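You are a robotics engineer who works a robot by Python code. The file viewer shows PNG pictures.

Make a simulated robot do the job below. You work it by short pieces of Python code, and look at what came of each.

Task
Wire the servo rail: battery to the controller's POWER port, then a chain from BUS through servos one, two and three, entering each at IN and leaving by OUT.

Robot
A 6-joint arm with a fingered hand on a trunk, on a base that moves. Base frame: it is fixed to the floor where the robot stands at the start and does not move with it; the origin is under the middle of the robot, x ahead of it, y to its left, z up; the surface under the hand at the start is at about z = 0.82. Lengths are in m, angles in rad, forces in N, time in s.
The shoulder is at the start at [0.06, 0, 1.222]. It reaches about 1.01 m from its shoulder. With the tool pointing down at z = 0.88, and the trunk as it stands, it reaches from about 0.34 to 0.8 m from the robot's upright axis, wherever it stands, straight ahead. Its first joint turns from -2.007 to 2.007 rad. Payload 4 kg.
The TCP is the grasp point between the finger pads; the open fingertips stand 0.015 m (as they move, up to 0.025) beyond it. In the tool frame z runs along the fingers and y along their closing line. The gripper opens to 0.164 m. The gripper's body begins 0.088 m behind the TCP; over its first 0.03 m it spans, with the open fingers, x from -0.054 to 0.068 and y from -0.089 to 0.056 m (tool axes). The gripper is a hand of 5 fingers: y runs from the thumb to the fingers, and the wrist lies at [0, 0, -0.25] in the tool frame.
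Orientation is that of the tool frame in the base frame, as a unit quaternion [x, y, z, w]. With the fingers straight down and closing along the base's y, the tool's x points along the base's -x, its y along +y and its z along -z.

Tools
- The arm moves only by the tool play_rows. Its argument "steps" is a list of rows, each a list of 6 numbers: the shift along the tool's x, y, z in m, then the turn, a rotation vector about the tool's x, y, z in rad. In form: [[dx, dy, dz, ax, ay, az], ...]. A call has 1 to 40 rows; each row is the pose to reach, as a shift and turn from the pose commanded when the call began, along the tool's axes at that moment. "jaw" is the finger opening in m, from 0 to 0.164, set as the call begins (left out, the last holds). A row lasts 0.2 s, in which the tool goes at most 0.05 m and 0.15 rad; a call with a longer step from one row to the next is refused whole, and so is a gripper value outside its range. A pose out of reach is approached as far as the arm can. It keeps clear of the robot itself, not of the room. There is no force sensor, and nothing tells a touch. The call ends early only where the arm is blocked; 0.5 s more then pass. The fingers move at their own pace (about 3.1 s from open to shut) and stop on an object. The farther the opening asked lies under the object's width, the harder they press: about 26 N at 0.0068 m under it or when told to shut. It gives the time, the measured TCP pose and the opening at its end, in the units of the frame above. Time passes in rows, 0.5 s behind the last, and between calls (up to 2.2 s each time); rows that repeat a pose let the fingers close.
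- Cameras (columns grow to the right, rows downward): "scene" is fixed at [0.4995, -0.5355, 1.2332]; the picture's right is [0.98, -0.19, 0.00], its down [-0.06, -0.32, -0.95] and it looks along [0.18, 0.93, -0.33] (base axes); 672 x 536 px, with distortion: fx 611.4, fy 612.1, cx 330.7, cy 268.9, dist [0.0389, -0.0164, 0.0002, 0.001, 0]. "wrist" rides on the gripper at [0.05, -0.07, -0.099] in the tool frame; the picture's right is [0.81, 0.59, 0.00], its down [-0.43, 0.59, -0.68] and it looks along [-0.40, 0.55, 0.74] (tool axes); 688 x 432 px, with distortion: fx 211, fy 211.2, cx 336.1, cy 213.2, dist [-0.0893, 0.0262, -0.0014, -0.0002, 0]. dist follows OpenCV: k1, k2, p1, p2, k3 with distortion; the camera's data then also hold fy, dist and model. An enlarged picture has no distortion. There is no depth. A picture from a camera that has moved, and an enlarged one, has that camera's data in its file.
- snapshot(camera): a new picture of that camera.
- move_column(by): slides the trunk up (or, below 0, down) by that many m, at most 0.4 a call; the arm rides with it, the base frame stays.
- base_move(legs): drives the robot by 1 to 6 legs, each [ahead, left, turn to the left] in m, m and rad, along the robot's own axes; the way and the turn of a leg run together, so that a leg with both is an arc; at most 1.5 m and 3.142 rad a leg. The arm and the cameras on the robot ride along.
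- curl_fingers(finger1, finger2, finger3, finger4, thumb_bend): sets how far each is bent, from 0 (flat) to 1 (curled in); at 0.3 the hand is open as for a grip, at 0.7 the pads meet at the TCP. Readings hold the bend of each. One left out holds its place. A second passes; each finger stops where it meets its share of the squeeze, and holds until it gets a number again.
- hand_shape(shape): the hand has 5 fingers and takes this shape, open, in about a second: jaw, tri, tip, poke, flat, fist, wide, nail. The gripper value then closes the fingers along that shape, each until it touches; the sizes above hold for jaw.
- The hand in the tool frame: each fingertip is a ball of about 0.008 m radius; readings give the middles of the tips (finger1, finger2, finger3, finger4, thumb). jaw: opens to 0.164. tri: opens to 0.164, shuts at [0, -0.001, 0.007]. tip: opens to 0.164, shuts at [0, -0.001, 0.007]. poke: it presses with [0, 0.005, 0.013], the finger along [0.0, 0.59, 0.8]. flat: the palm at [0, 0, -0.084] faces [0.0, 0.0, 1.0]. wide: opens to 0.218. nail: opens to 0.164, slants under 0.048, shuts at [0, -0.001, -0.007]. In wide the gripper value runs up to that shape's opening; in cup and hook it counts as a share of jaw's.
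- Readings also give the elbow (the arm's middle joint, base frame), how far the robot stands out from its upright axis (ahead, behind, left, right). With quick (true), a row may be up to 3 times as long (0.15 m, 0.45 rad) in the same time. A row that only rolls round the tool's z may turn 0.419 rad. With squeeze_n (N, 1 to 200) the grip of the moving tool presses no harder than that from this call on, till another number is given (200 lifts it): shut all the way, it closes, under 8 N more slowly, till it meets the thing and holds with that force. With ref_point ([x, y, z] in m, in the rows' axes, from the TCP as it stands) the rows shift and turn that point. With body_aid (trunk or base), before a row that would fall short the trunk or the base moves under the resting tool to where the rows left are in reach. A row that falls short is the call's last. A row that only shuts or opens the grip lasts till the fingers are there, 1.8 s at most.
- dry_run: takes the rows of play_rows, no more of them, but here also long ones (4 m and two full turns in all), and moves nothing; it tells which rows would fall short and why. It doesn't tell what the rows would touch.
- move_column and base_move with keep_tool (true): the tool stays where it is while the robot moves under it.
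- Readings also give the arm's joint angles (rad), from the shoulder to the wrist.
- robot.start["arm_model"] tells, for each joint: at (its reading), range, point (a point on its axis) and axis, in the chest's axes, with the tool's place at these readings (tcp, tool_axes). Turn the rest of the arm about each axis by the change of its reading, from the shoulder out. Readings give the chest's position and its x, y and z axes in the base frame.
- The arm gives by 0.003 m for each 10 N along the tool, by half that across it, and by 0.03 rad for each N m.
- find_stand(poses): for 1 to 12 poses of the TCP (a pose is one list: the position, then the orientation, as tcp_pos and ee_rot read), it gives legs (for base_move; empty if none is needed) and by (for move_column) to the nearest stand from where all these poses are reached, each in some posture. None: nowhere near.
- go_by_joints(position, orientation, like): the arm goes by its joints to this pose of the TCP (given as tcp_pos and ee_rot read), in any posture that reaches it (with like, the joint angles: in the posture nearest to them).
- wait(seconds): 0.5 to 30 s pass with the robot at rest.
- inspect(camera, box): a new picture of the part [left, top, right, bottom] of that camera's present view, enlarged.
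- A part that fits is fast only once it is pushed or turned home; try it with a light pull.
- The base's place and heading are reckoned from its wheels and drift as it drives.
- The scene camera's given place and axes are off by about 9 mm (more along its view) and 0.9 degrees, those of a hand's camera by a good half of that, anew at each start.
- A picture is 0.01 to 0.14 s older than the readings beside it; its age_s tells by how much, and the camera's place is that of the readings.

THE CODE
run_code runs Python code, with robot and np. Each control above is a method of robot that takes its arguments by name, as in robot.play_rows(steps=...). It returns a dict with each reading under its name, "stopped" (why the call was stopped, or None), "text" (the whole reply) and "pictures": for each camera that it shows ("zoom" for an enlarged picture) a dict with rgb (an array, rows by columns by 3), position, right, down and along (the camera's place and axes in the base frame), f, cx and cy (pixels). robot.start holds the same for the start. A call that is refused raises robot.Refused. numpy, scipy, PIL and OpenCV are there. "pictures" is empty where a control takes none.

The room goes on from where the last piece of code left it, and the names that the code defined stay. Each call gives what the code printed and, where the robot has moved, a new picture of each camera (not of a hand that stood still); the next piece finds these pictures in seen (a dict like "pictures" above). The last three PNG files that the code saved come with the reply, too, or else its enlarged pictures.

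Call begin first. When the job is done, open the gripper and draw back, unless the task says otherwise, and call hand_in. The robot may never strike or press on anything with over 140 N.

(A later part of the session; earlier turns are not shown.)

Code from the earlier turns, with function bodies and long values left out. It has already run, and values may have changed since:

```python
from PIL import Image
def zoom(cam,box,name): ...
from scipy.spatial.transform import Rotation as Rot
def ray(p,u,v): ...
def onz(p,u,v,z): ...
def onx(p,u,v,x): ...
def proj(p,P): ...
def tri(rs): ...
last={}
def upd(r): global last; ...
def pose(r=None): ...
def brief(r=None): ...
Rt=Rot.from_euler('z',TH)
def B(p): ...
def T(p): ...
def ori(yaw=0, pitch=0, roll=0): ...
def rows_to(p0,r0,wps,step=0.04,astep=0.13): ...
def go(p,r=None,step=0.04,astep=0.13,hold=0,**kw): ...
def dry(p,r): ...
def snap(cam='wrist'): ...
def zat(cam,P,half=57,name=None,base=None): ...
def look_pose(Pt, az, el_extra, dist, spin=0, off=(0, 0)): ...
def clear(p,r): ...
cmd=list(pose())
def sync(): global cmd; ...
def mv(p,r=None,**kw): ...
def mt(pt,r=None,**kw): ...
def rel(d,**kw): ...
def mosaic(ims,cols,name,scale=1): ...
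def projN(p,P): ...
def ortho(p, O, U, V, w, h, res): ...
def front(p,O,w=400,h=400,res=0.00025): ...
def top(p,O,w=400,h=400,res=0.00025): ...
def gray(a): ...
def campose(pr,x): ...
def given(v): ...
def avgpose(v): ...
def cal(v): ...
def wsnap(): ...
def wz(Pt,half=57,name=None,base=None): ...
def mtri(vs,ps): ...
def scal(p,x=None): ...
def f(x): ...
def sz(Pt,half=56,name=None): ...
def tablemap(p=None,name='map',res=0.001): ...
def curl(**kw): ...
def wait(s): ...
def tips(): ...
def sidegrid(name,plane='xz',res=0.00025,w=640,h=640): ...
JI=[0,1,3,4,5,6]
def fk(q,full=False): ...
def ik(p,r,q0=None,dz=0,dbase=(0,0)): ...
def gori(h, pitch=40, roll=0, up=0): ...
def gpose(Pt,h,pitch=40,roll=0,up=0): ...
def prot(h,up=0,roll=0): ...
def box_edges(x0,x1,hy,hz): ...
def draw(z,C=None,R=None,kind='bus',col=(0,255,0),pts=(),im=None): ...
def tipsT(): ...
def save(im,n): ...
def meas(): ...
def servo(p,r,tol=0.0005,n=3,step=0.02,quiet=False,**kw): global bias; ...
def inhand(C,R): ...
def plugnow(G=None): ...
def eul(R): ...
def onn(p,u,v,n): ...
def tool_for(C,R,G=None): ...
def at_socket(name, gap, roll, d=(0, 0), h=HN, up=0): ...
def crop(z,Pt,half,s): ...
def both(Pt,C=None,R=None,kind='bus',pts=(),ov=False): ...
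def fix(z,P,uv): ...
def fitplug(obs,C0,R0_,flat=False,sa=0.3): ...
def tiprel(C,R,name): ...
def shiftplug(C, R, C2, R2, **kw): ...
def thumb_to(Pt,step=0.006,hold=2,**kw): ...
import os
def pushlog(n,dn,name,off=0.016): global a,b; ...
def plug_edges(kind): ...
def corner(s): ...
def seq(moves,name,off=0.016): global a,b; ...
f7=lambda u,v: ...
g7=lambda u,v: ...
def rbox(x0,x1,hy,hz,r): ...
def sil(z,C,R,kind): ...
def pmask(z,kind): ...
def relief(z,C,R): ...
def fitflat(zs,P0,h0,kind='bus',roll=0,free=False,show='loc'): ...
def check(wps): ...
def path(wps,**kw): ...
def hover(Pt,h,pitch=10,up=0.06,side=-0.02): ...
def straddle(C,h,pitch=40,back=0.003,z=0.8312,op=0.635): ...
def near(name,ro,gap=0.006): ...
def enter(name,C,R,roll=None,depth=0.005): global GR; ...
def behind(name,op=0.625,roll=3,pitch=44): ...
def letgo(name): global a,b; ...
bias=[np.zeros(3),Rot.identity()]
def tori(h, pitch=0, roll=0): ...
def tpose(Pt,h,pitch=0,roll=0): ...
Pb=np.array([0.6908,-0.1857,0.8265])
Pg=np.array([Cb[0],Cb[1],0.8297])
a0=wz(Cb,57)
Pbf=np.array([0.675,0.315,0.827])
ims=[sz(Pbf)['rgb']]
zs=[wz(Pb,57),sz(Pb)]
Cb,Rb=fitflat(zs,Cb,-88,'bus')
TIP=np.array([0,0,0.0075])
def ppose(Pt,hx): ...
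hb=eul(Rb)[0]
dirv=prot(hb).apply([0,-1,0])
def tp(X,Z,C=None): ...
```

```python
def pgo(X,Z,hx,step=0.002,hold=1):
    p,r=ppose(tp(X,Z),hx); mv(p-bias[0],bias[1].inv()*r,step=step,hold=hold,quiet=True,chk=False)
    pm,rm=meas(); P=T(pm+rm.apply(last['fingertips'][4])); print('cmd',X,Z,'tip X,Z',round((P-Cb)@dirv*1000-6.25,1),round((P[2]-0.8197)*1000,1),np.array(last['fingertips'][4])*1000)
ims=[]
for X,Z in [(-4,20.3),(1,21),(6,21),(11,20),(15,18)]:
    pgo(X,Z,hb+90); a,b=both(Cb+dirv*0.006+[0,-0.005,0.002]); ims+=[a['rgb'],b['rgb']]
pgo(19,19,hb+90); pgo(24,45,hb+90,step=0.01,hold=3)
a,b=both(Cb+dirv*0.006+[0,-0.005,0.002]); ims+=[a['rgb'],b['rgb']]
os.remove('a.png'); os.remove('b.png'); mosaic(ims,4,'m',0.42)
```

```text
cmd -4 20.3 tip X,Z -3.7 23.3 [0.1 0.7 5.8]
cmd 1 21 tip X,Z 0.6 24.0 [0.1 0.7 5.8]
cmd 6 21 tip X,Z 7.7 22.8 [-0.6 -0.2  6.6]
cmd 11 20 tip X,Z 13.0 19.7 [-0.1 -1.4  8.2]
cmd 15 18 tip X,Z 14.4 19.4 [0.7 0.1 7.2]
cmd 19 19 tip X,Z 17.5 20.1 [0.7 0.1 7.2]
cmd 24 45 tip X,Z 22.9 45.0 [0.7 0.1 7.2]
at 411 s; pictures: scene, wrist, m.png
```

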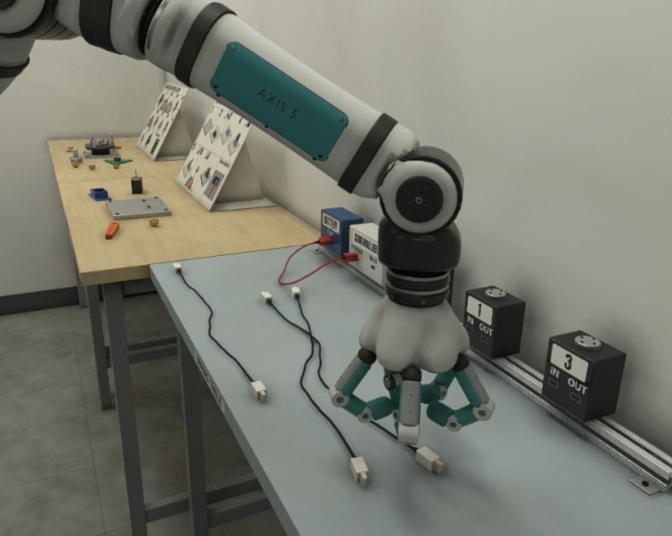

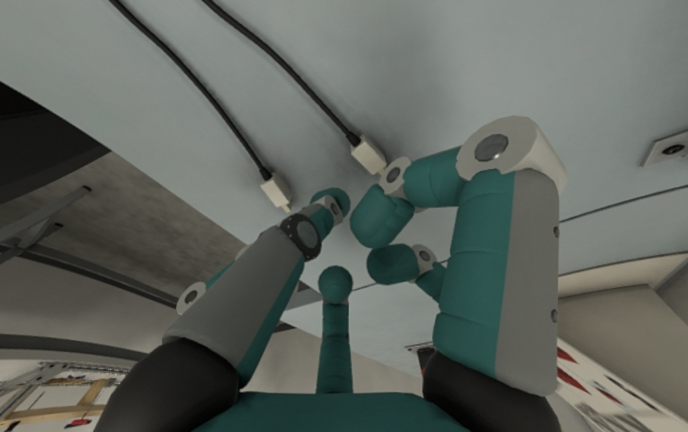

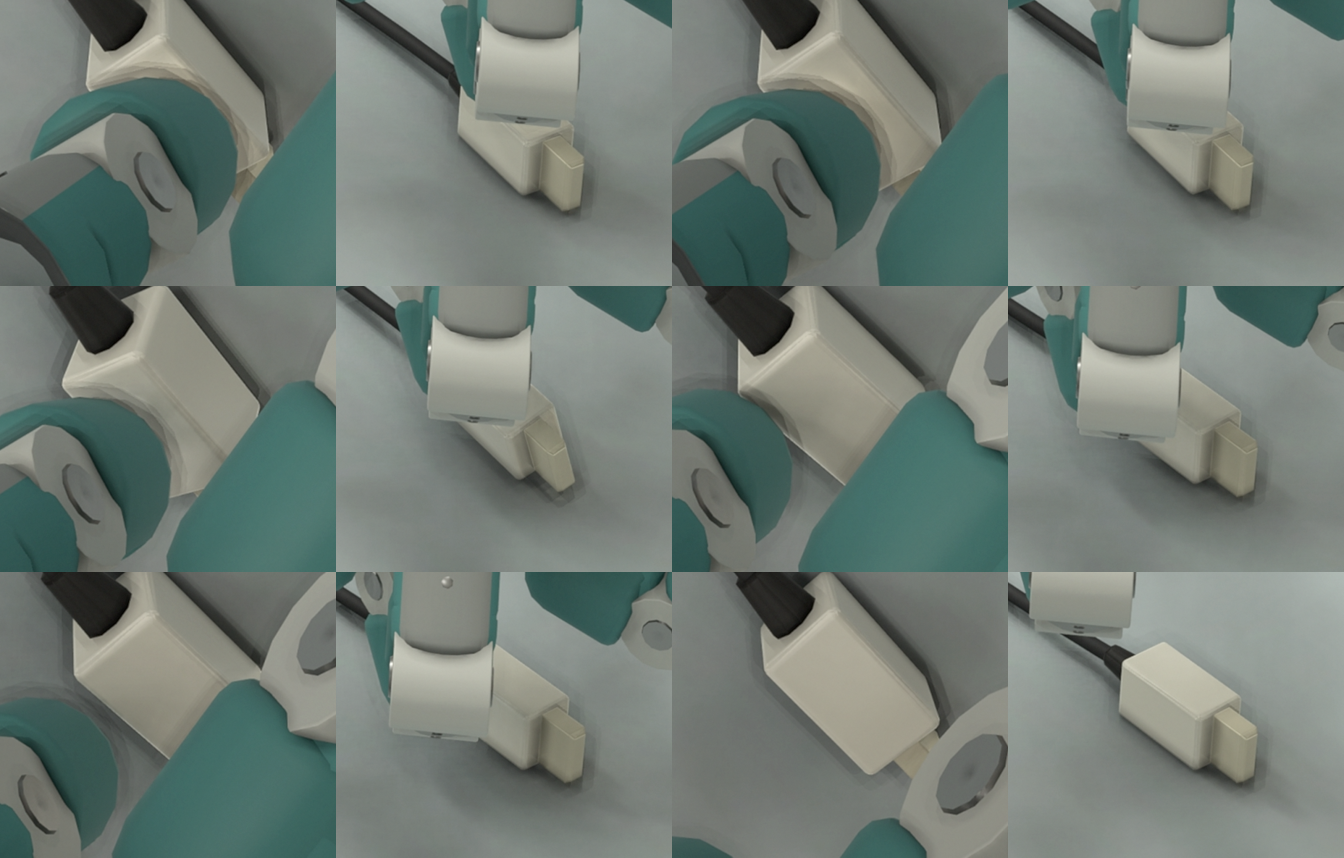

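```python
zs=[sz(Cb)]
Cb,Rb=fitflat(zs,Cb,-88,'bus',show=None); hb=eul(Rb)[0]; dirv=prot(hb).apply([0,-1,0])
mv(*ppose(tp(-27,45),hb+90),hold=0,quiet=True)
servo(*ppose(tp(-27,12),hb+90),step=0.008,n=2)
ims=[]
for X,Z in [(-22,12),(-17,16),(-12,19.5),(-6,22.5),(2,24)]:
    pgo(X,Z,hb+90); a,b=both(Cb+dirv*0.006+[0,-0.005,0.002]); ims+=[a['rgb'],b['rgb']]
pgo(9,24,hb+90); pgo(9,50,hb+90,step=0.01,hold=3)
a,b=both(Cb+dirv*0.006+[0,-0.005,0.002]); ims+=[a['rgb'],b['rgb']]
os.remove('a.png'); os.remove('b.png'); mosaic(ims,4,'m',0.42)
```

```text
plug [ 0.6884 -0.1864  0.8265] h,up,roll [-79.6  -0.    0. ] misfit 0.043
  pinch at [ 0.7042 -0.1823  0.8327] err mm [ 0.  -0.3  0.5] deg [-0.21 -0.25  0.35] its 2 bias [-1.5 -0.2  0.3]
cmd -22 12 tip X,Z -22.6 11.7 [0.7 0.1 7.2]
cmd -17 16 tip X,Z -17.7 16.5 [0.7 0.1 7.2]
cmd -12 19.5 tip X,Z -13.1 20.7 [0.7 0.1 7.2]
cmd -6 22.5 tip X,Z -6.2 21.8 [0.7 0.1 7.2]
cmd 2 24 tip X,Z 1.5 23.0 [0.7 0.1 7.2]
cmd 9 24 tip X,Z 8.0 23.6 [0.7 0.1 7.2]
cmd 9 50 tip X,Z 8.8 50.8 [0.7 0.1 7.2]
at 422 s; pictures: scene, wrist, m.png
```

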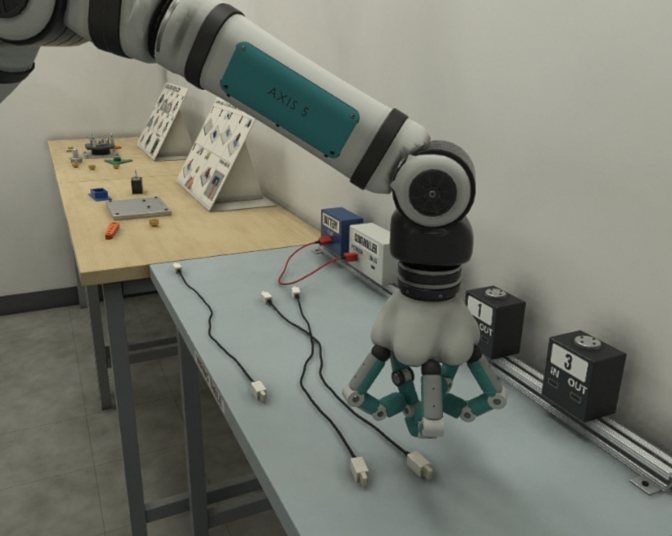

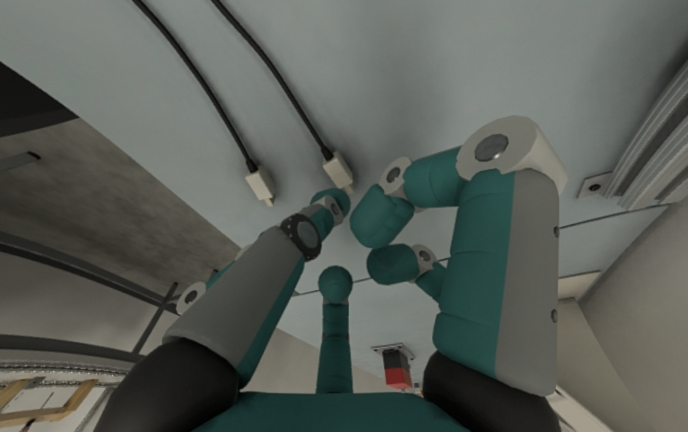

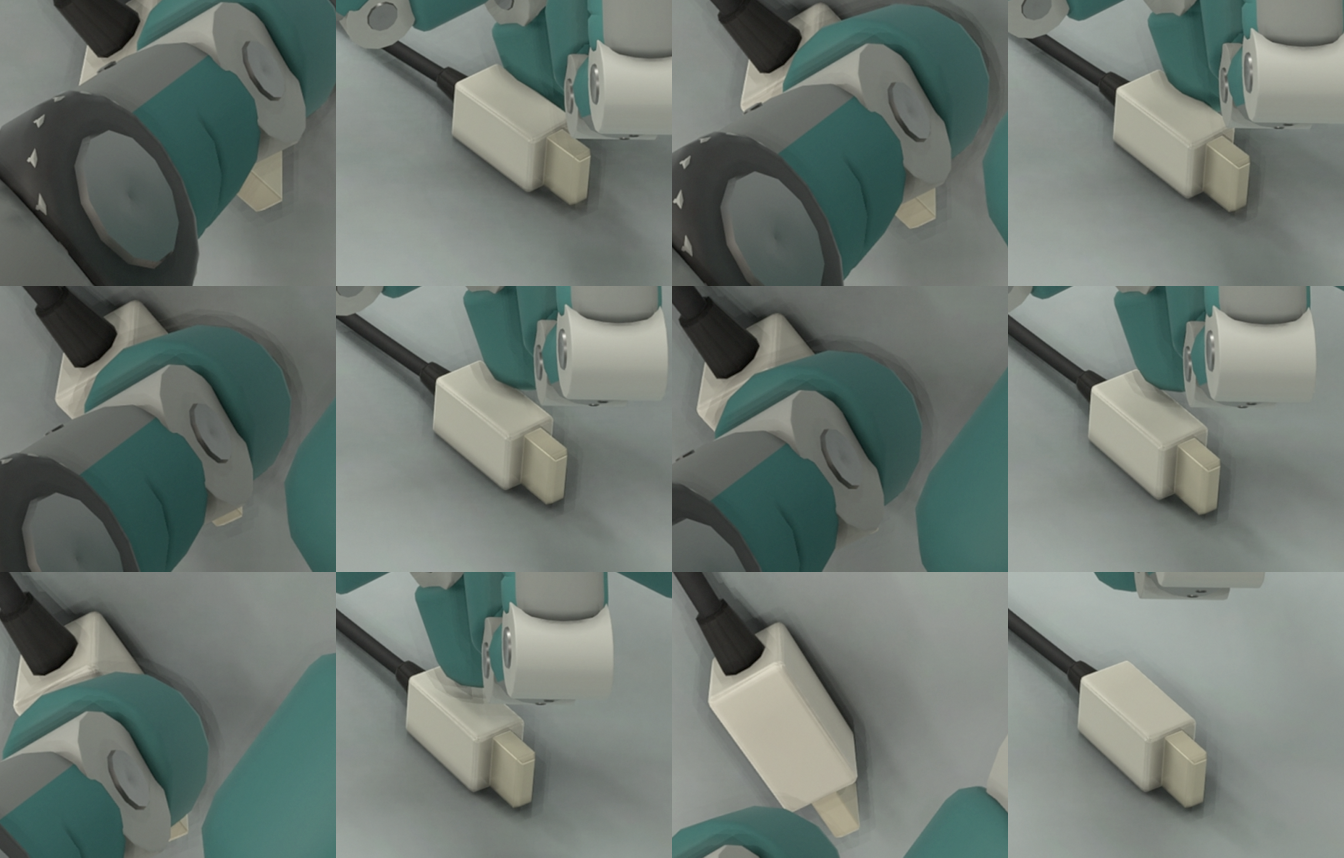

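```python
DZ=0.002   # fingertips must be commanded this much higher than the camera map
r=upd(robot.move_column(by=0.15,keep_tool=True)); sync(); bias=[np.zeros(3),Rot.identity()]
Cb,Rb=fitflat([sz(Cb)],Cb+[-0.01,0,0],-85,'bus',show=None); hb=eul(Rb)[0]
def rollpose(C,h,sgn,th,s0=5,rho=20.0,tilt0=-25,hx=None):
    # sgn=+1: tip toward the plug's left.  th: plug angle
    dv=prot(h).apply([0,sgn,0]); piv=C+dv*0.00625; piv[2]=0.8197+DZ
    ax=np.cross([0,0,1],dv)
    Rr_=Rot.from_rotvec(ax*np.radians(th))
    P=piv+Rr_.apply(-dv*s0/1000+np.array([0,0,rho/1000]))
    r=Rt*Rot.from_rotvec(ax*np.radians(th+tilt0))*Rt.inv()*tori(h+90 if hx is None else hx)
    return B(P)-r.apply(TIP),r
print(check([rollpose(Cb,hb,1,0,rho=40),rollpose(Cb,hb,1,0),rollpose(Cb,hb,1,30),rollpose(Cb,hb,1,62)]))
mv(*rollpose(Cb,hb,1,0,rho=45),hold=0)
servo(*rollpose(Cb,hb,1,0,rho=24),step=0.008)
ims=[]
def bgo(pr,**kw): return mv(pr[0]-bias[0],bias[1].inv()*pr[1],quiet=True,chk=False,**kw)
dv=prot(hb).apply([0,1,0])
for th in (0,15,30,46,62):
    bgo(rollpose(Cb,hb,1,th),step=0.002,astep=0.06,hold=1)
    a,b=both(Cb+dv*0.004+[0,-0.005,0.002]); ims+=[a['rgb'],b['rgb']]; print(th,T(meas()[0]-cmd[0]-bias[0])*1000,np.array(last['fingertips'][4])*1000)
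rel(dv*0.012+[0,0,0.008],step=0.005,hold=0); rel(dv*0.005+[0,0,0.03],step=0.015,hold=3)
a,b=both(Cb+dv*0.004+[0,-0.005,0.002]); ims+=[a['rgb'],b['rgb']]
os.remove('a.png'); os.remove('b.png'); mosaic(ims,4,'m',0.42)
```

```text
plug [ 0.6741 -0.1896  0.8265] h,up,roll [-85.8  -0.    0. ] misfit 0.042
Traceback (most recent call last):
  File "code75", line 13, in <module>
    print(check([rollpose(Cb,hb,1,0,rho=40),rollpose(Cb,hb,1,0),rollpose(Cb,hb,1,30),rollpose(Cb,hb,1,62)]))
          ~~~~~^^^^^^^^^^^^^^^^^^^^^^^^^^^^^^^^^^^^^^^^^^^^^^^^^^^^^^^^^^^^^^^^^^^^^^^^^^^^^^^^^^^^^^^^^^^^
  File "code56", line 7, in check
    if e>0.002 or bad.any(): raise RuntimeError('limit %s %.4f'%(np.round(q,2),e))
                             ^^^^^^^^^^^^^^^^^^^^^^^^^^^^^^^^^^^^^^^^^^^^^^^^^^^^^
RuntimeError: limit [ 0.52  1.55  0.    0.36 -0.25  1.61  1.02] 0.0000
at 425 s; pictures: scene, wrist, 790_zoom.png
```

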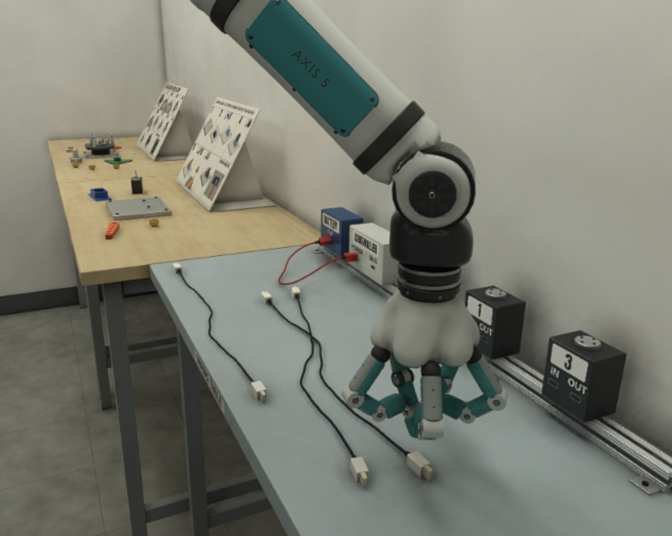

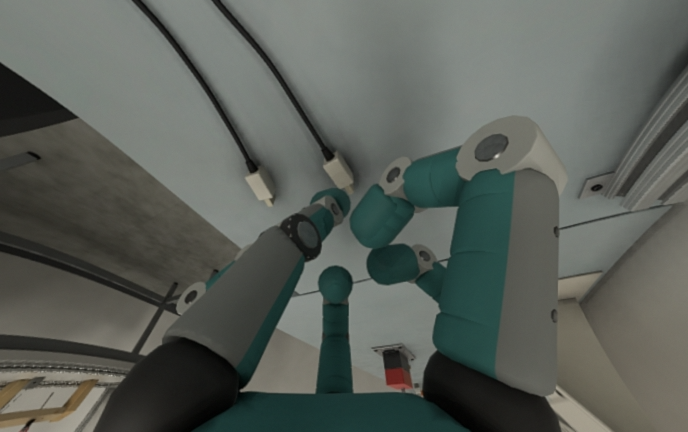

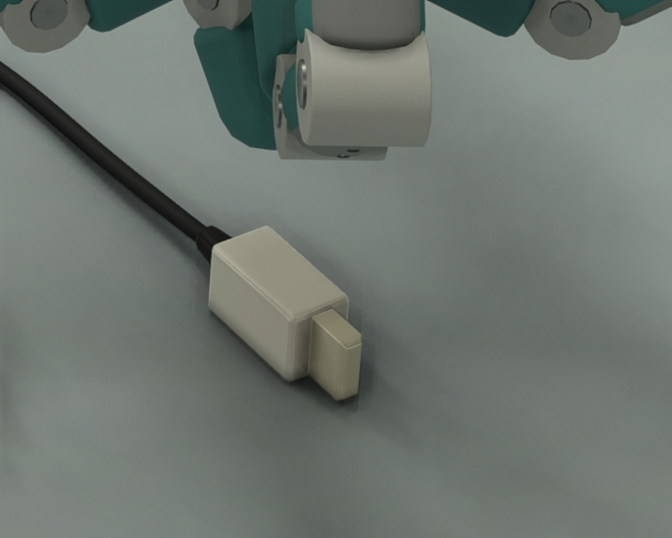

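```python
Pa=np.array([0.5653,0.0173,0.8265])
mv(*ppose(cmd[0]*0+T(cmd[0])+[0,0,0.03],0),hold=0,quiet=True)
mv(*ppose(Pa+[0.0,-0.0,0.09],0),hold=2); brief()
zs=[wz(Pa,57),sz(Pa)]
Ca,Ra=fitflat(zs,Pa,-88,'bus'); ha=eul(Ra)[0]
kw=dict(tilt0=-33)
for hx in (ha+90,ha-90):
    try: print(hx,check([rollpose(Ca,ha,1,0,rho=40,hx=hx,**kw),rollpose(Ca,ha,1,0,hx=hx,**kw),rollpose(Ca,ha,1,30,hx=hx,**kw),rollpose(Ca,ha,1,62,hx=hx,**kw)]), ik(*rollpose(Ca,ha,1,0,hx=hx,**kw)))
    except RuntimeError as e: print(e)
```

```text
at [0.5674 0.0188 0.9236] err mm [ 2.1  1.5 -0.4] deg [ 0.44 -0.17  0.09] w 0.0
t 428.1 tcp [0.5471, 0.1515, 0.9236] q [0.993, 0.119, 0.001, -0.004] w 0.0 J [0.405, 0.478, 0.0, 2.101, 0.014, 0.56, 1.154]
plug [0.5647 0.0177 0.8265] h,up,roll [-89.1  -0.    0. ] misfit 0.076
0.9000000000000057 [ 0.2999  0.9735  0.      1.5506 -0.1698  1.1076  1.37  ] (array([ 0.5795,  0.6581,  0.    ,  2.3964, -0.6792, -0.5062,  1.6693]), np.float64(3.439661288769768e-13))
limit [0.45 0.62 0.   2.21 0.77 0.15 3.49] 0.0000
at 428 s; pictures: scene, wrist, loc.png
```

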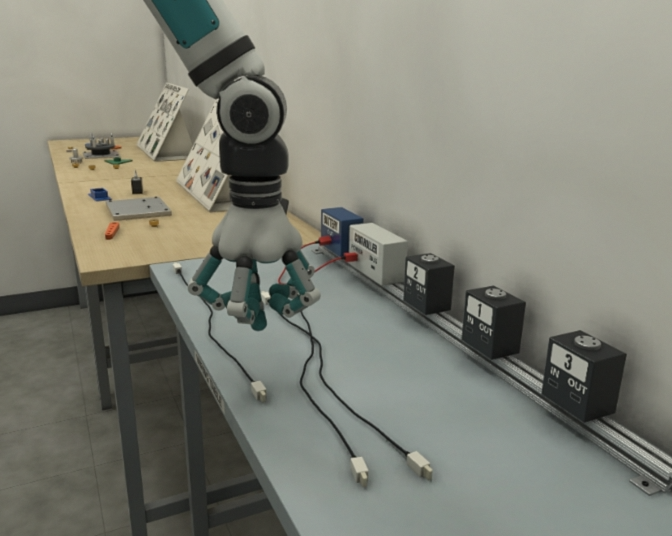

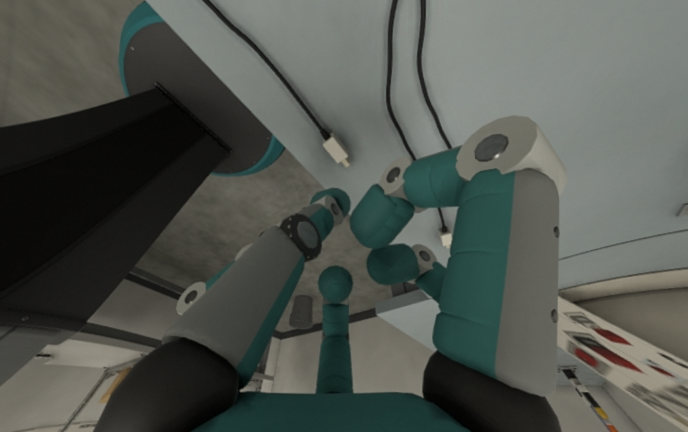

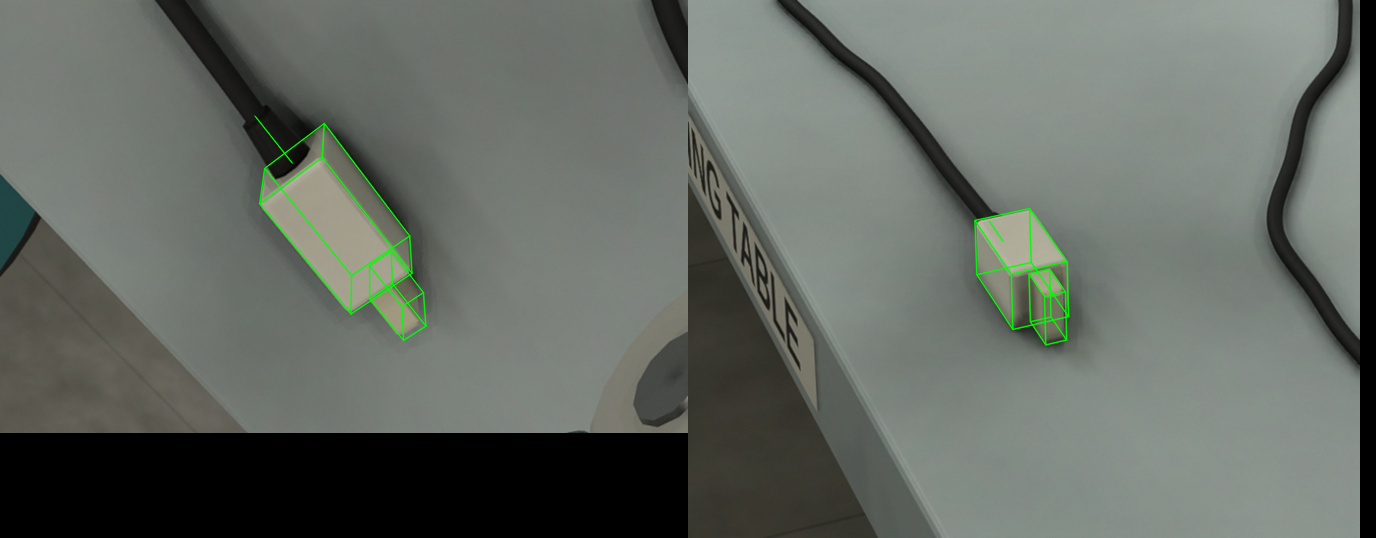

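```python
r=upd(robot.move_column(by=-0.17,keep_tool=True)); sync(); bias=[np.zeros(3),Rot.identity()]
def bgo(pr,**kw): return mv(pr[0]-bias[0],bias[1].inv()*pr[1],quiet=True,chk=False,**kw)
def rolltest(C,h,sgn,ths=(0,15,30,46,62),pics=True,**kw):
    print(np.round(check([rollpose(C,h,sgn,0,**{**kw,'rho':45}),rollpose(C,h,sgn,0,**kw),rollpose(C,h,sgn,30,**kw),rollpose(C,h,sgn,ths[-1],**kw)]),2))
    mv(*rollpose(C,h,sgn,0,**{**kw,'rho':45}),hold=0,astep=0.08,quiet=True)
    servo(*rollpose(C,h,sgn,0,**{**kw,'rho':24.5}),step=0.008); brief()
    ims=[]; dv=prot(h).apply([0,sgn,0]); P=C+dv*0.004+[0,0,0.002]; t0=0
    for th in ths:
        wp=[rollpose(C,h,sgn,x,**kw) for x in np.linspace(t0,th,5)[1:]]; t0=th
        path([(p-bias[0],bias[1].inv()*r) for p,r in wp],step=0.002,astep=0.07,hold=1,quiet=True,chk=False)
        if pics:
            a,b=both(P); ims+=[a['rgb'],b['rgb']]
        print(th,np.round(T(meas()[0]-cmd[0]-bias[0])*1000,1),np.array(last['fingertips'][4])*1000)
    rel(dv*0.012+[0,0,0.008],step=0.005,hold=0,quiet=True,chk=False); rel(dv*0.005+[0,0,0.03],step=0.015,hold=3,quiet=True,chk=False)
    a,b=both(P); ims+=[a['rgb'],b['rgb']]
    os.remove('a.png'); os.remove('b.png'); mosaic(ims,4,'m',0.42)
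rolltest(Ca,ha,1,tilt0=-33)
```

```text
[ 0.3   0.65  0.    1.61 -0.16  1.36  1.33]
  pinch at [0.5616 0.0198 0.8443] err mm [-0.3  0.7  0.1] deg [-0.27 -0.07  0.12] its 3 bias [-0.  -1.6 -1.1]
t 436.5 tcp [0.5408, 0.1493, 0.8524] q [0.951, 0.122, 0.283, -0.034] w 0.0 J [0.579, 0.086, 0.0, 2.484, 1.333, 0.318, -0.272]
0 [0.7 0.  1.6] [ 0.3 -0.5  6.5]
15 [0.3 0.6 1.2] [0.6 0.3 7.6]
30 [ 2.1 -0.   0.9] [0.6 0.3 7.6]
46 [1.4 0.2 0.6] [0.6 0.3 7.6]
62 [1.2 0.1 0.9] [0.6 0.3 7.6]
!! short [-0.0043 -0.0011 -0.0219] [-0.0056 -0.0059 -0.0053] time_s: 445.6
tcp_pos: [0.5814, 0.1598, 0.8593]
ee_rot: [0.961, 0.124, -0.246, 0.032]
gripper_width: 0.0
shape: poke
bend: [0.75, 0.76, 0.75, 0.76, 0.82]
fingertips: [[0.026, -0.0085, -0.0324], [0.0161, 0.0213, -0.032], [-0.0167, 0.0216, -0.0321], [-0.0256, -0.0077, -0.0322], [0.0006, 0.0003, 0.0076]]
joint angles: [0.293, 0.646, 0.0, 1.569, -0.152, 1.408, 1.319]
elbow: [0.3506, 0.2108, 1.2897]
out of reach, approached as far as the arm can: row 2 (row 2: joint 5 at its end (1 is at the shoulder); short by 0.011 m and 0.0 rad)
joints allow a turn about the tool's z of: [1.571, -4.189]
trunk tr
Traceback (most recent call last):
  File "code10", line 26, in rel
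    def rel(d,**kw): return mv(cmd[0]+B(d),**kw)
                            ~~^^^^^^^^^^^^^^^^^^
  File "code10", line 24, in mv
    return path([(p,cmd[1] if r is None else r)],**kw)
  File "code56", line 12, in path
    return _path(wps,**kw)
  File "code10", line 19, in path
    print('!! short',e,ea,res['text'][:600]); sync(); raise RuntimeError('short')
                                                      ^^^^^^^^^^^^^^^^^^^^^^^^^^^
RuntimeError: short
at 446 s; pictures: scene, wrist, a.png, b.png
```

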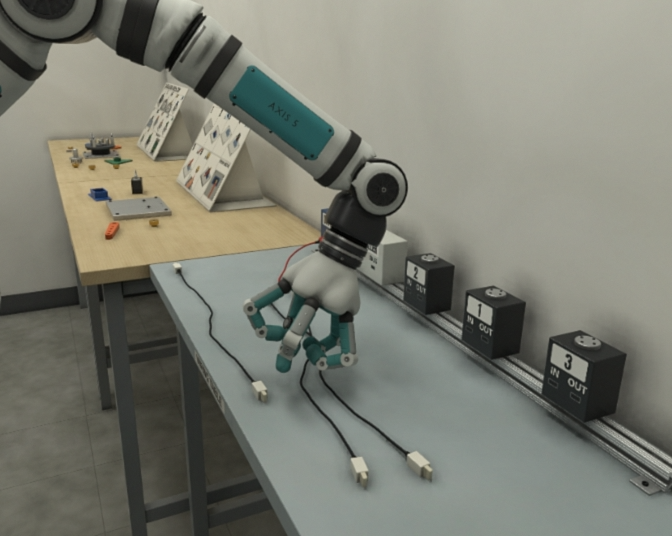

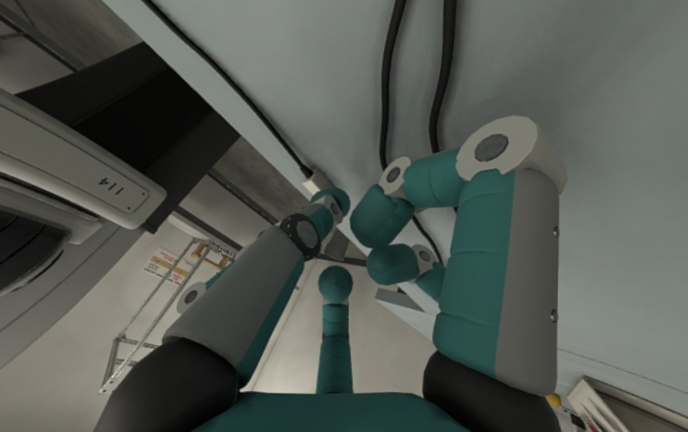

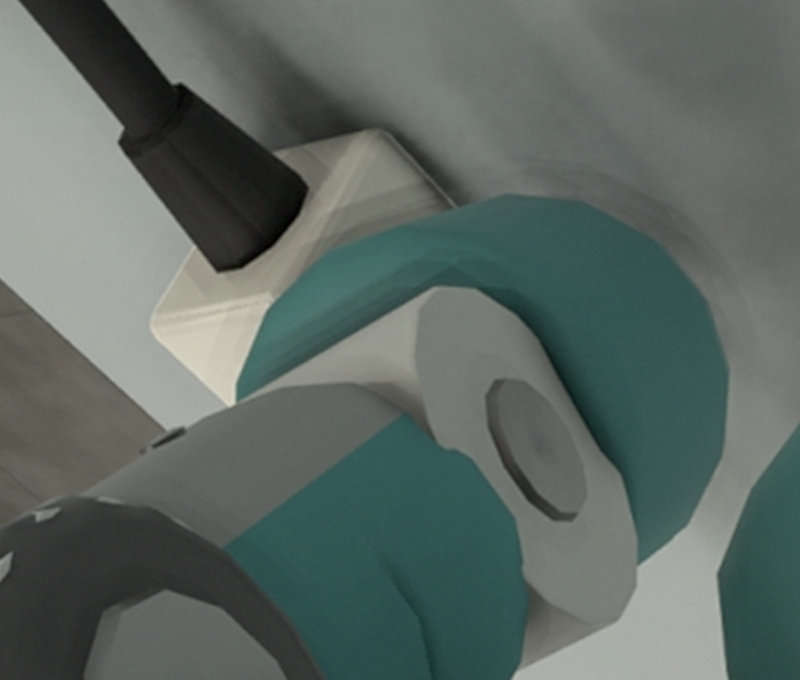

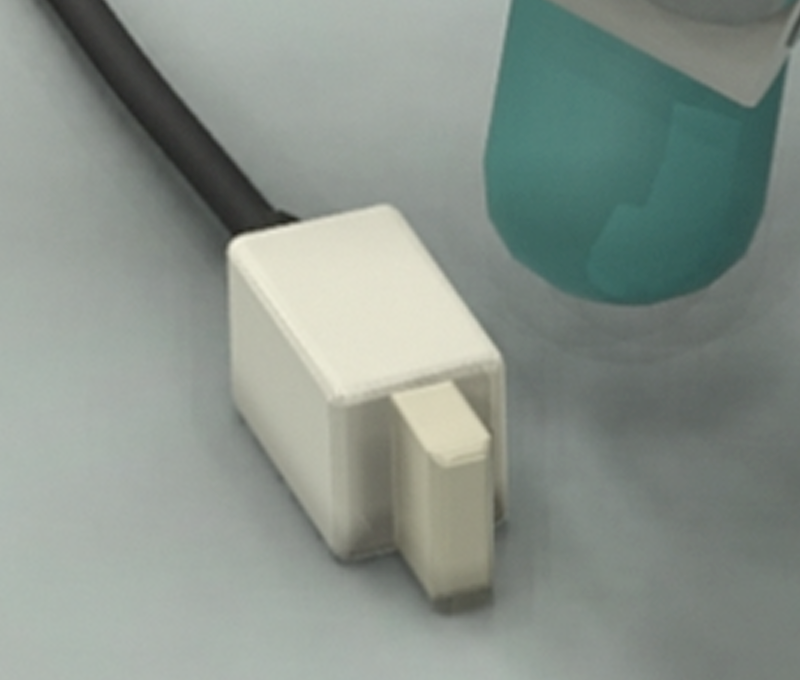

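```python
mv(*ppose(Pa+[0.02,0,0.06],0),hold=1,chk=False)
import glob
fs=sorted(glob.glob('*_zoom.png'),key=lambda s:int(s.split('_')[0]))[-10:]; print(fs)
mosaic([np.array(Image.open(f).convert('RGB'))[60:400,170:510] for f in fs],4,'m',1)
```

```text
at [0.5871 0.0165 0.893 ] err mm [ 1.8 -0.8 -1. ] deg [-0.11  0.01  0.2 ] w 0.0
[]
Traceback (most recent call last):
  File "code78", line 5, in <module>
    mosaic([np.array(Image.open(f).convert('RGB'))[60:400,170:510] for f in fs],4,'m',1)
    ~~~~~~^^^^^^^^^^^^^^^^^^^^^^^^^^^^^^^^^^^^^^^^^^^^^^^^^^^^^^^^^^^^^^^^^^^^^^^^^^^^^^
  File "code10", line 34, in mosaic
    h=max(i.shape[0] for i in ims);w=max(i.shape[1] for i in ims)
ValueError: max() iterable argument is empty
at 447 s; pictures: scene, wrist
```

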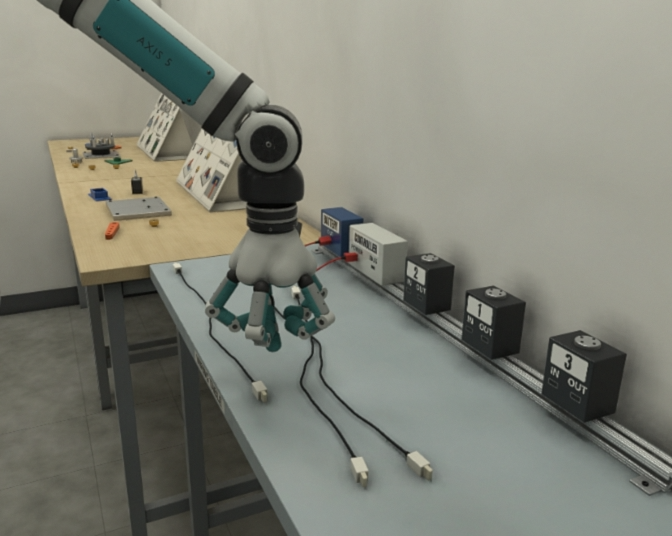

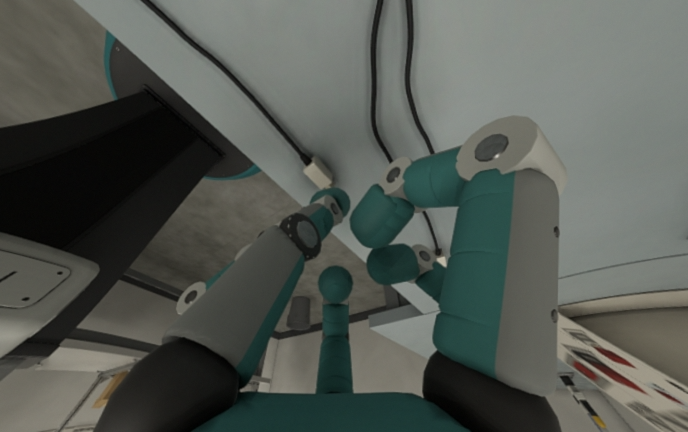

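```python
def rolltest(C,h,sgn,ths=(0,12,24,40,58),pics=True,**kw):
    global ims
    print(np.round(check([rollpose(C,h,sgn,0,**{**kw,'rho':45}),rollpose(C,h,sgn,0,**kw),rollpose(C,h,sgn,30,**kw),rollpose(C,h,sgn,ths[-1],**kw)]),2))
    mv(*rollpose(C,h,sgn,0,**{**kw,'rho':45}),hold=0,astep=0.08,quiet=True)
    servo(*rollpose(C,h,sgn,0,**{**kw,'rho':24.5}),step=0.008); brief()
    ims=[]; dv=prot(h).apply([0,sgn,0]); P=C+dv*0.004+[0,0,0.004]; t0=0
    for th in ths:
        wp=[rollpose(C,h,sgn,x,**kw) for x in np.linspace(t0,th,5)[1:]]; t0=th
        path([(p-bias[0],bias[1].inv()*r) for p,r in wp],step=0.002,astep=0.07,hold=1,quiet=True,chk=False)
        if pics:
            a,b=both(P); ims+=[a['rgb'],b['rgb']]
        print(th,np.round(T(meas()[0]-cmd[0]-bias[0])*1000,1),np.array(last['fingertips'][4])*1000)
    rel(dv*0.008+[0,0,0.006],step=0.005,hold=0,quiet=True,chk=False)
    mv(*ppose(C+dv*0.03+[0,0,0.05],kw.get('hx') or h+90),step=0.015,hold=2,quiet=True,chk=False)
    a,b=both(P); ims+=[a['rgb'],b['rgb']]
    os.remove('a.png'); os.remove('b.png'); mosaic(ims,4,'m',0.42)
Ca,Ra=fitflat([sz(Pa)],Ca,-88,'bus',show=None); ha=eul(Ra)[0]
rolltest(Ca,ha,1,tilt0=-33,rho=18.0,s0=5.5)
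```

```text
plug [0.5657 0.0168 0.8265] h,up,roll [-87.7  -0.    0. ] misfit 0.059
[ 0.3   0.6   0.    1.68 -0.15  1.28  1.3 ]
  pinch at [0.5636 0.0179 0.8439] err mm [ 1.3 -0.2 -0.3] deg [-0.23  0.25  0.07] its 3 bias [ 0.1  0.  -0.2]
t 451.3 tcp [0.5429, 0.1486, 0.8526] q [0.95, 0.133, 0.279, -0.038] w 0.0 J [0.592, 0.093, 0.0, 2.47, 1.29, 0.337, -0.257]
0 [-0.5 -1.2  3.4] [-0.3  1.3  5.7]
12 [-0.  -0.7  2.4] [ 0.6 -1.   6.1]
24 [ 0.5 -0.8  2.7] [ 0.1 -0.4  6.9]
40 [1.9 0.5 2.2] [-0.8 -0.8  6.4]
58 [ 0.7 -0.5 -2.2] [-0.5 -0.8  6.7]
at 462 s; pictures: scene, wrist, m.png
```

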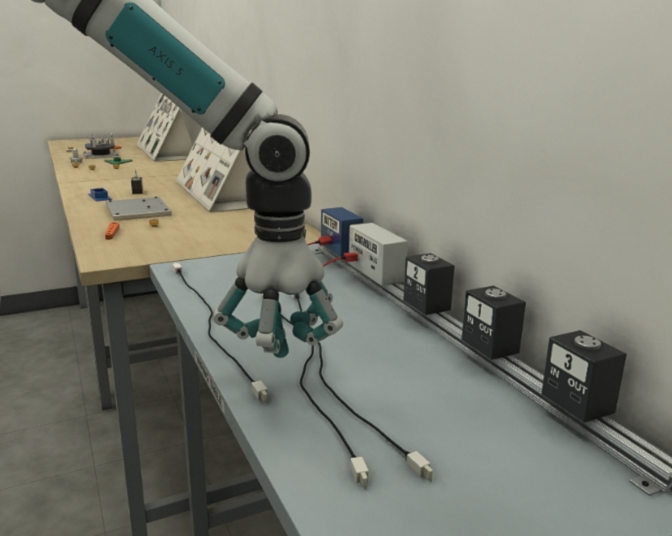

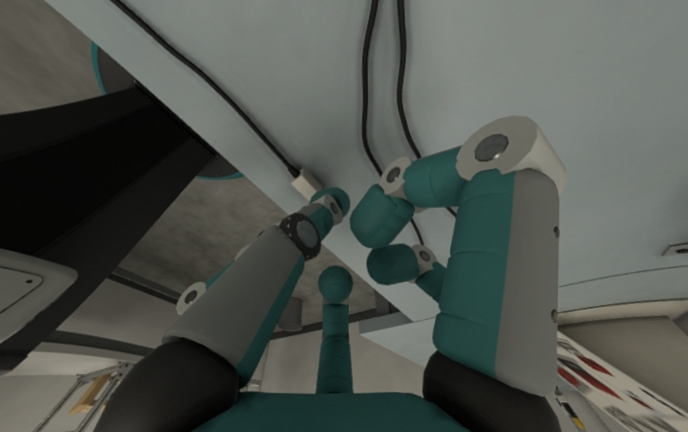

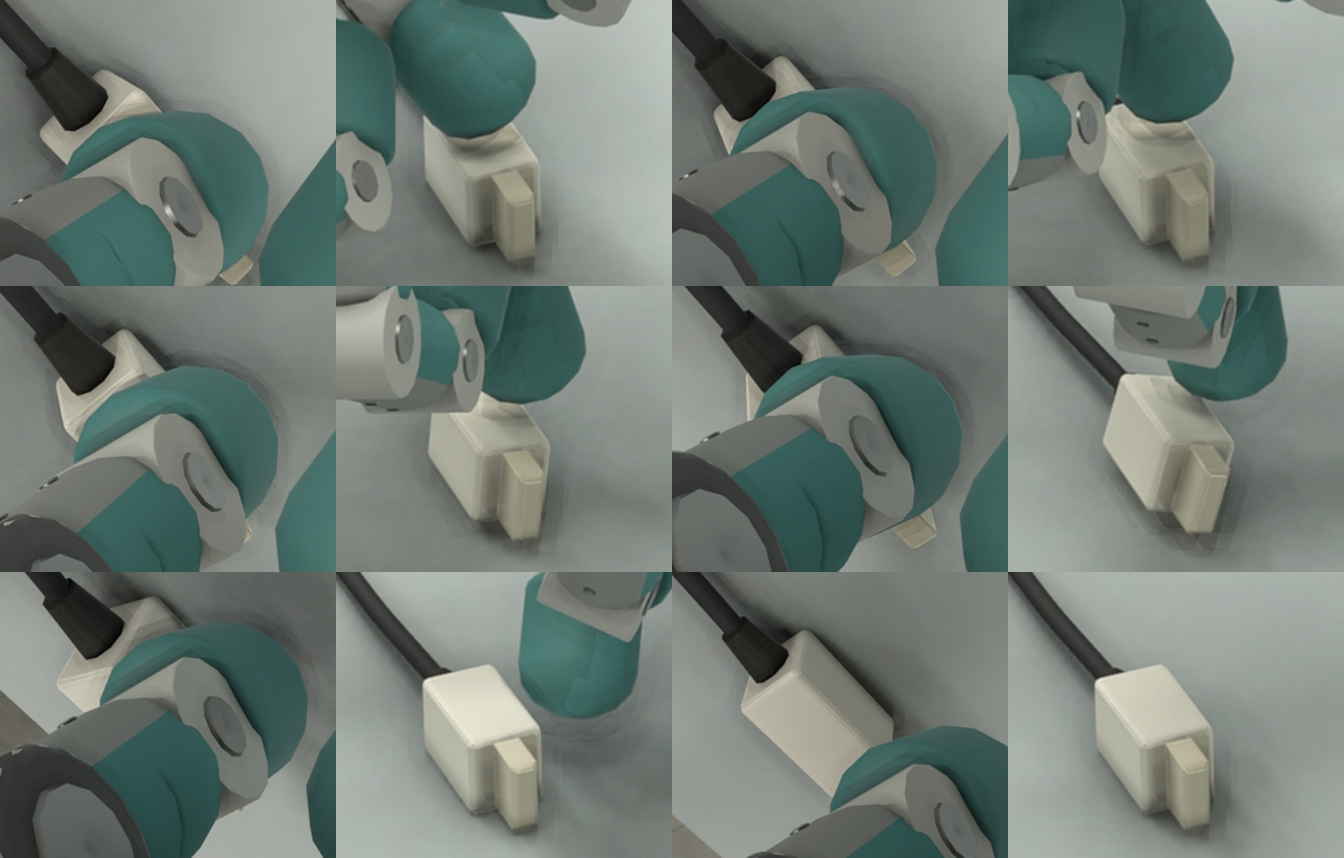

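```python
r=upd(robot.hand_shape(shape='tri'))
print(T(last['chest position']))
for nm,P0_,h,P1_,sg in [('Bn',[0.674,-0.19],-86,[0.75,-0.22],1),('Bf',[0.672,0.31],90,[0.74,0.24],-1)]:
  for dz in (0,-0.1,-0.2):
    out=[]
    if h<0: f=lambda P,h,ro: tpose(P,h,0,ro)
    else: f=lambda P,h,ro: tpose(P,h-180,0,ro)
    q,e=ik(*f([*P0_,0.83],h,0),q0=[0.5,0.5,0,1.5,0,1.1,2.5],dz=dz); out.append(np.round(q[JI],2))
    for ro in np.linspace(0,86,9): q,e=ik(*f([*P1_,0.875],h,ro),q0=q,dz=dz)
    out.append(np.round(q[JI],2))
    q,e=ik(*f([P1_[0],P1_[1]+np.sign(h)*0.07,0.875],h,86),q0=q,dz=dz); out.append(np.round(q[JI],2))
    print(nm,dz,*out)
```

```text
[0.0973 0.1933 1.0326]
Bn 0 [ 0.64  0.77  1.33 -0.    1.04  2.44] [0.9  0.92 1.68 2.06 1.21 0.48] [0.98 1.02 1.45 1.95 1.2  0.62]
Bn -0.1 [ 0.64  0.66  1.25 -0.    1.23  2.44] [0.9  0.7  1.74 2.01 1.14 0.62] [0.98 0.82 1.52 1.9  1.15 0.75]
Bn -0.2 [ 0.64  0.62  1.08 -0.    1.45  2.44] [ 0.9   2.18 -1.33  1.1   1.18  2.4 ] [ 0.98  2.07 -1.1   1.19  1.19  2.26]
Bf 0 [-0.23  0.49  1.81 -0.    0.84  3.37] [-0.15  0.66  2.37 -2.99  1.39  6.27] [-0.35  0.67  2.32 -2.79  1.36  6.23]
Bf -0.1 [-0.23  0.35  1.74 -0.    1.06  3.37] [-0.15  0.33  2.45  0.16 -1.14  3.08] [-0.35  0.35  2.4   0.38 -1.14  3.  ]
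Bf -0.2 [-0.23  0.26  1.59 -0.    1.28  3.37] [-0.15  0.03  2.44  0.2  -0.84  3.02] [-0.35  0.07  2.39  0.46 -0.87  2.86]
at 463 s; pictures: scene, wrist
```

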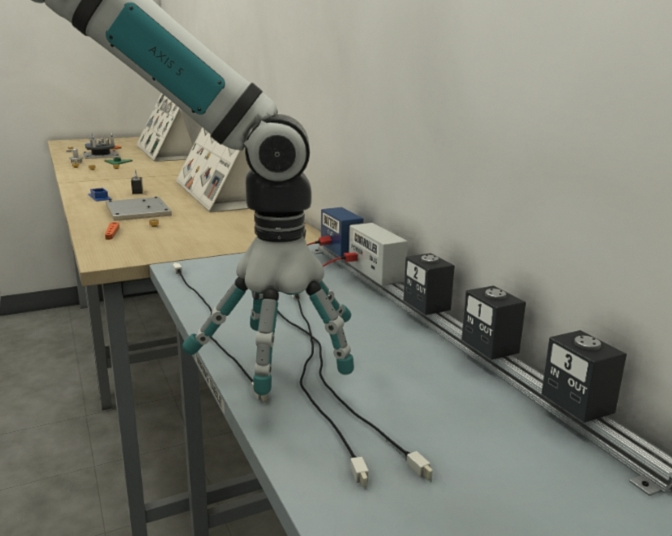

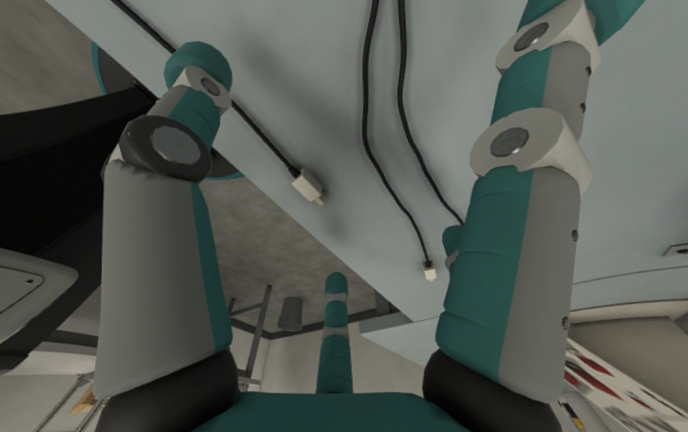

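```python
def trigrip(C,hh,z=0.8312,sq=10):
    Pg=np.array([C[0],C[1],z])
    mv(*tpose(Pg+[0,0,0.03],hh),hold=2,jaw=0.026,quiet=True)
    servo(*tpose(Pg,hh),step=0.006,n=2)
    mv(cmd[0],hold=5,jaw=0.0,squeeze_n=sq,quiet=True); print('w',last['gripper_width'])
mv(*tpose([0.665,-0.18,0.90],-86),jaw=0.05,hold=3)
Cb,Rb=fitflat([wz(Cb,57),sz(Cb)],Cb,-86,'bus'); hb=eul(Rb)[0]
trigrip(Cb,hb); GR=inhand(Cb,Rb)
rel([0.01,0,0.06],step=0.012,hold=0)
Cd=np.array([0.755,-0.225,0.885])
path([tool_for(Cd+[-0.03,0.02,0.01],prot(-86,0,45)),tool_for(Cd,prot(-86,0,86))],step=0.02,astep=0.1,hold=3); brief(); tips()
C,R=plugnow(); a=wz(C,57); b=sz(C+[-0.06,0,-0.02],130); save(draw(a,C,R),'a'); save(b['rgb'],'b')
```

```text
at [ 0.6625 -0.1808  0.9068] err mm [-1.  -0.7 -0.2] deg [-0.01 -0.16  0.08] w 0.05
plug [ 0.674  -0.1898  0.8265] h,up,roll [-85.5  -0.    0. ] misfit 0.057
  pinch at [ 0.6727 -0.1846  0.8306] err mm [-1.   0.7 -0.5] deg [-0.37  0.28  0.13] its 2 bias [ 0.4 -1.  -0.8]
w 0.0126
  at [ 0.6825 -0.1889  0.8975] err mm [ 0.4 -0.1 -1.5] deg [-0.09  0.02  0.22] w 0.0119
  at [ 0.7426 -0.225   0.8835] err mm [-1.   0.1  0.1] deg [ 0.15 -0.06  0.09] w 0.0114
t 477.6 tcp [0.7747, -0.0443, 0.8835] q [0.59, -0.434, 0.403, -0.548] w 0.0114 J [0.911, 0.894, 0.0, 1.681, 2.053, 1.203, 0.496]
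bend [0.17, 0.68, 0.68, 0.17, 0.67] w 0.0114
[[100.2 -32.3   0.2]
 [  7.5  10.4   5.9]
 [ -6.8   9.3   6. ]
 [-98.9 -32.3   0.1]
 [ -0.1 -13.5   6.1]]
at 478 s; pictures: scene, wrist, loc.png, a.png, b.png
```

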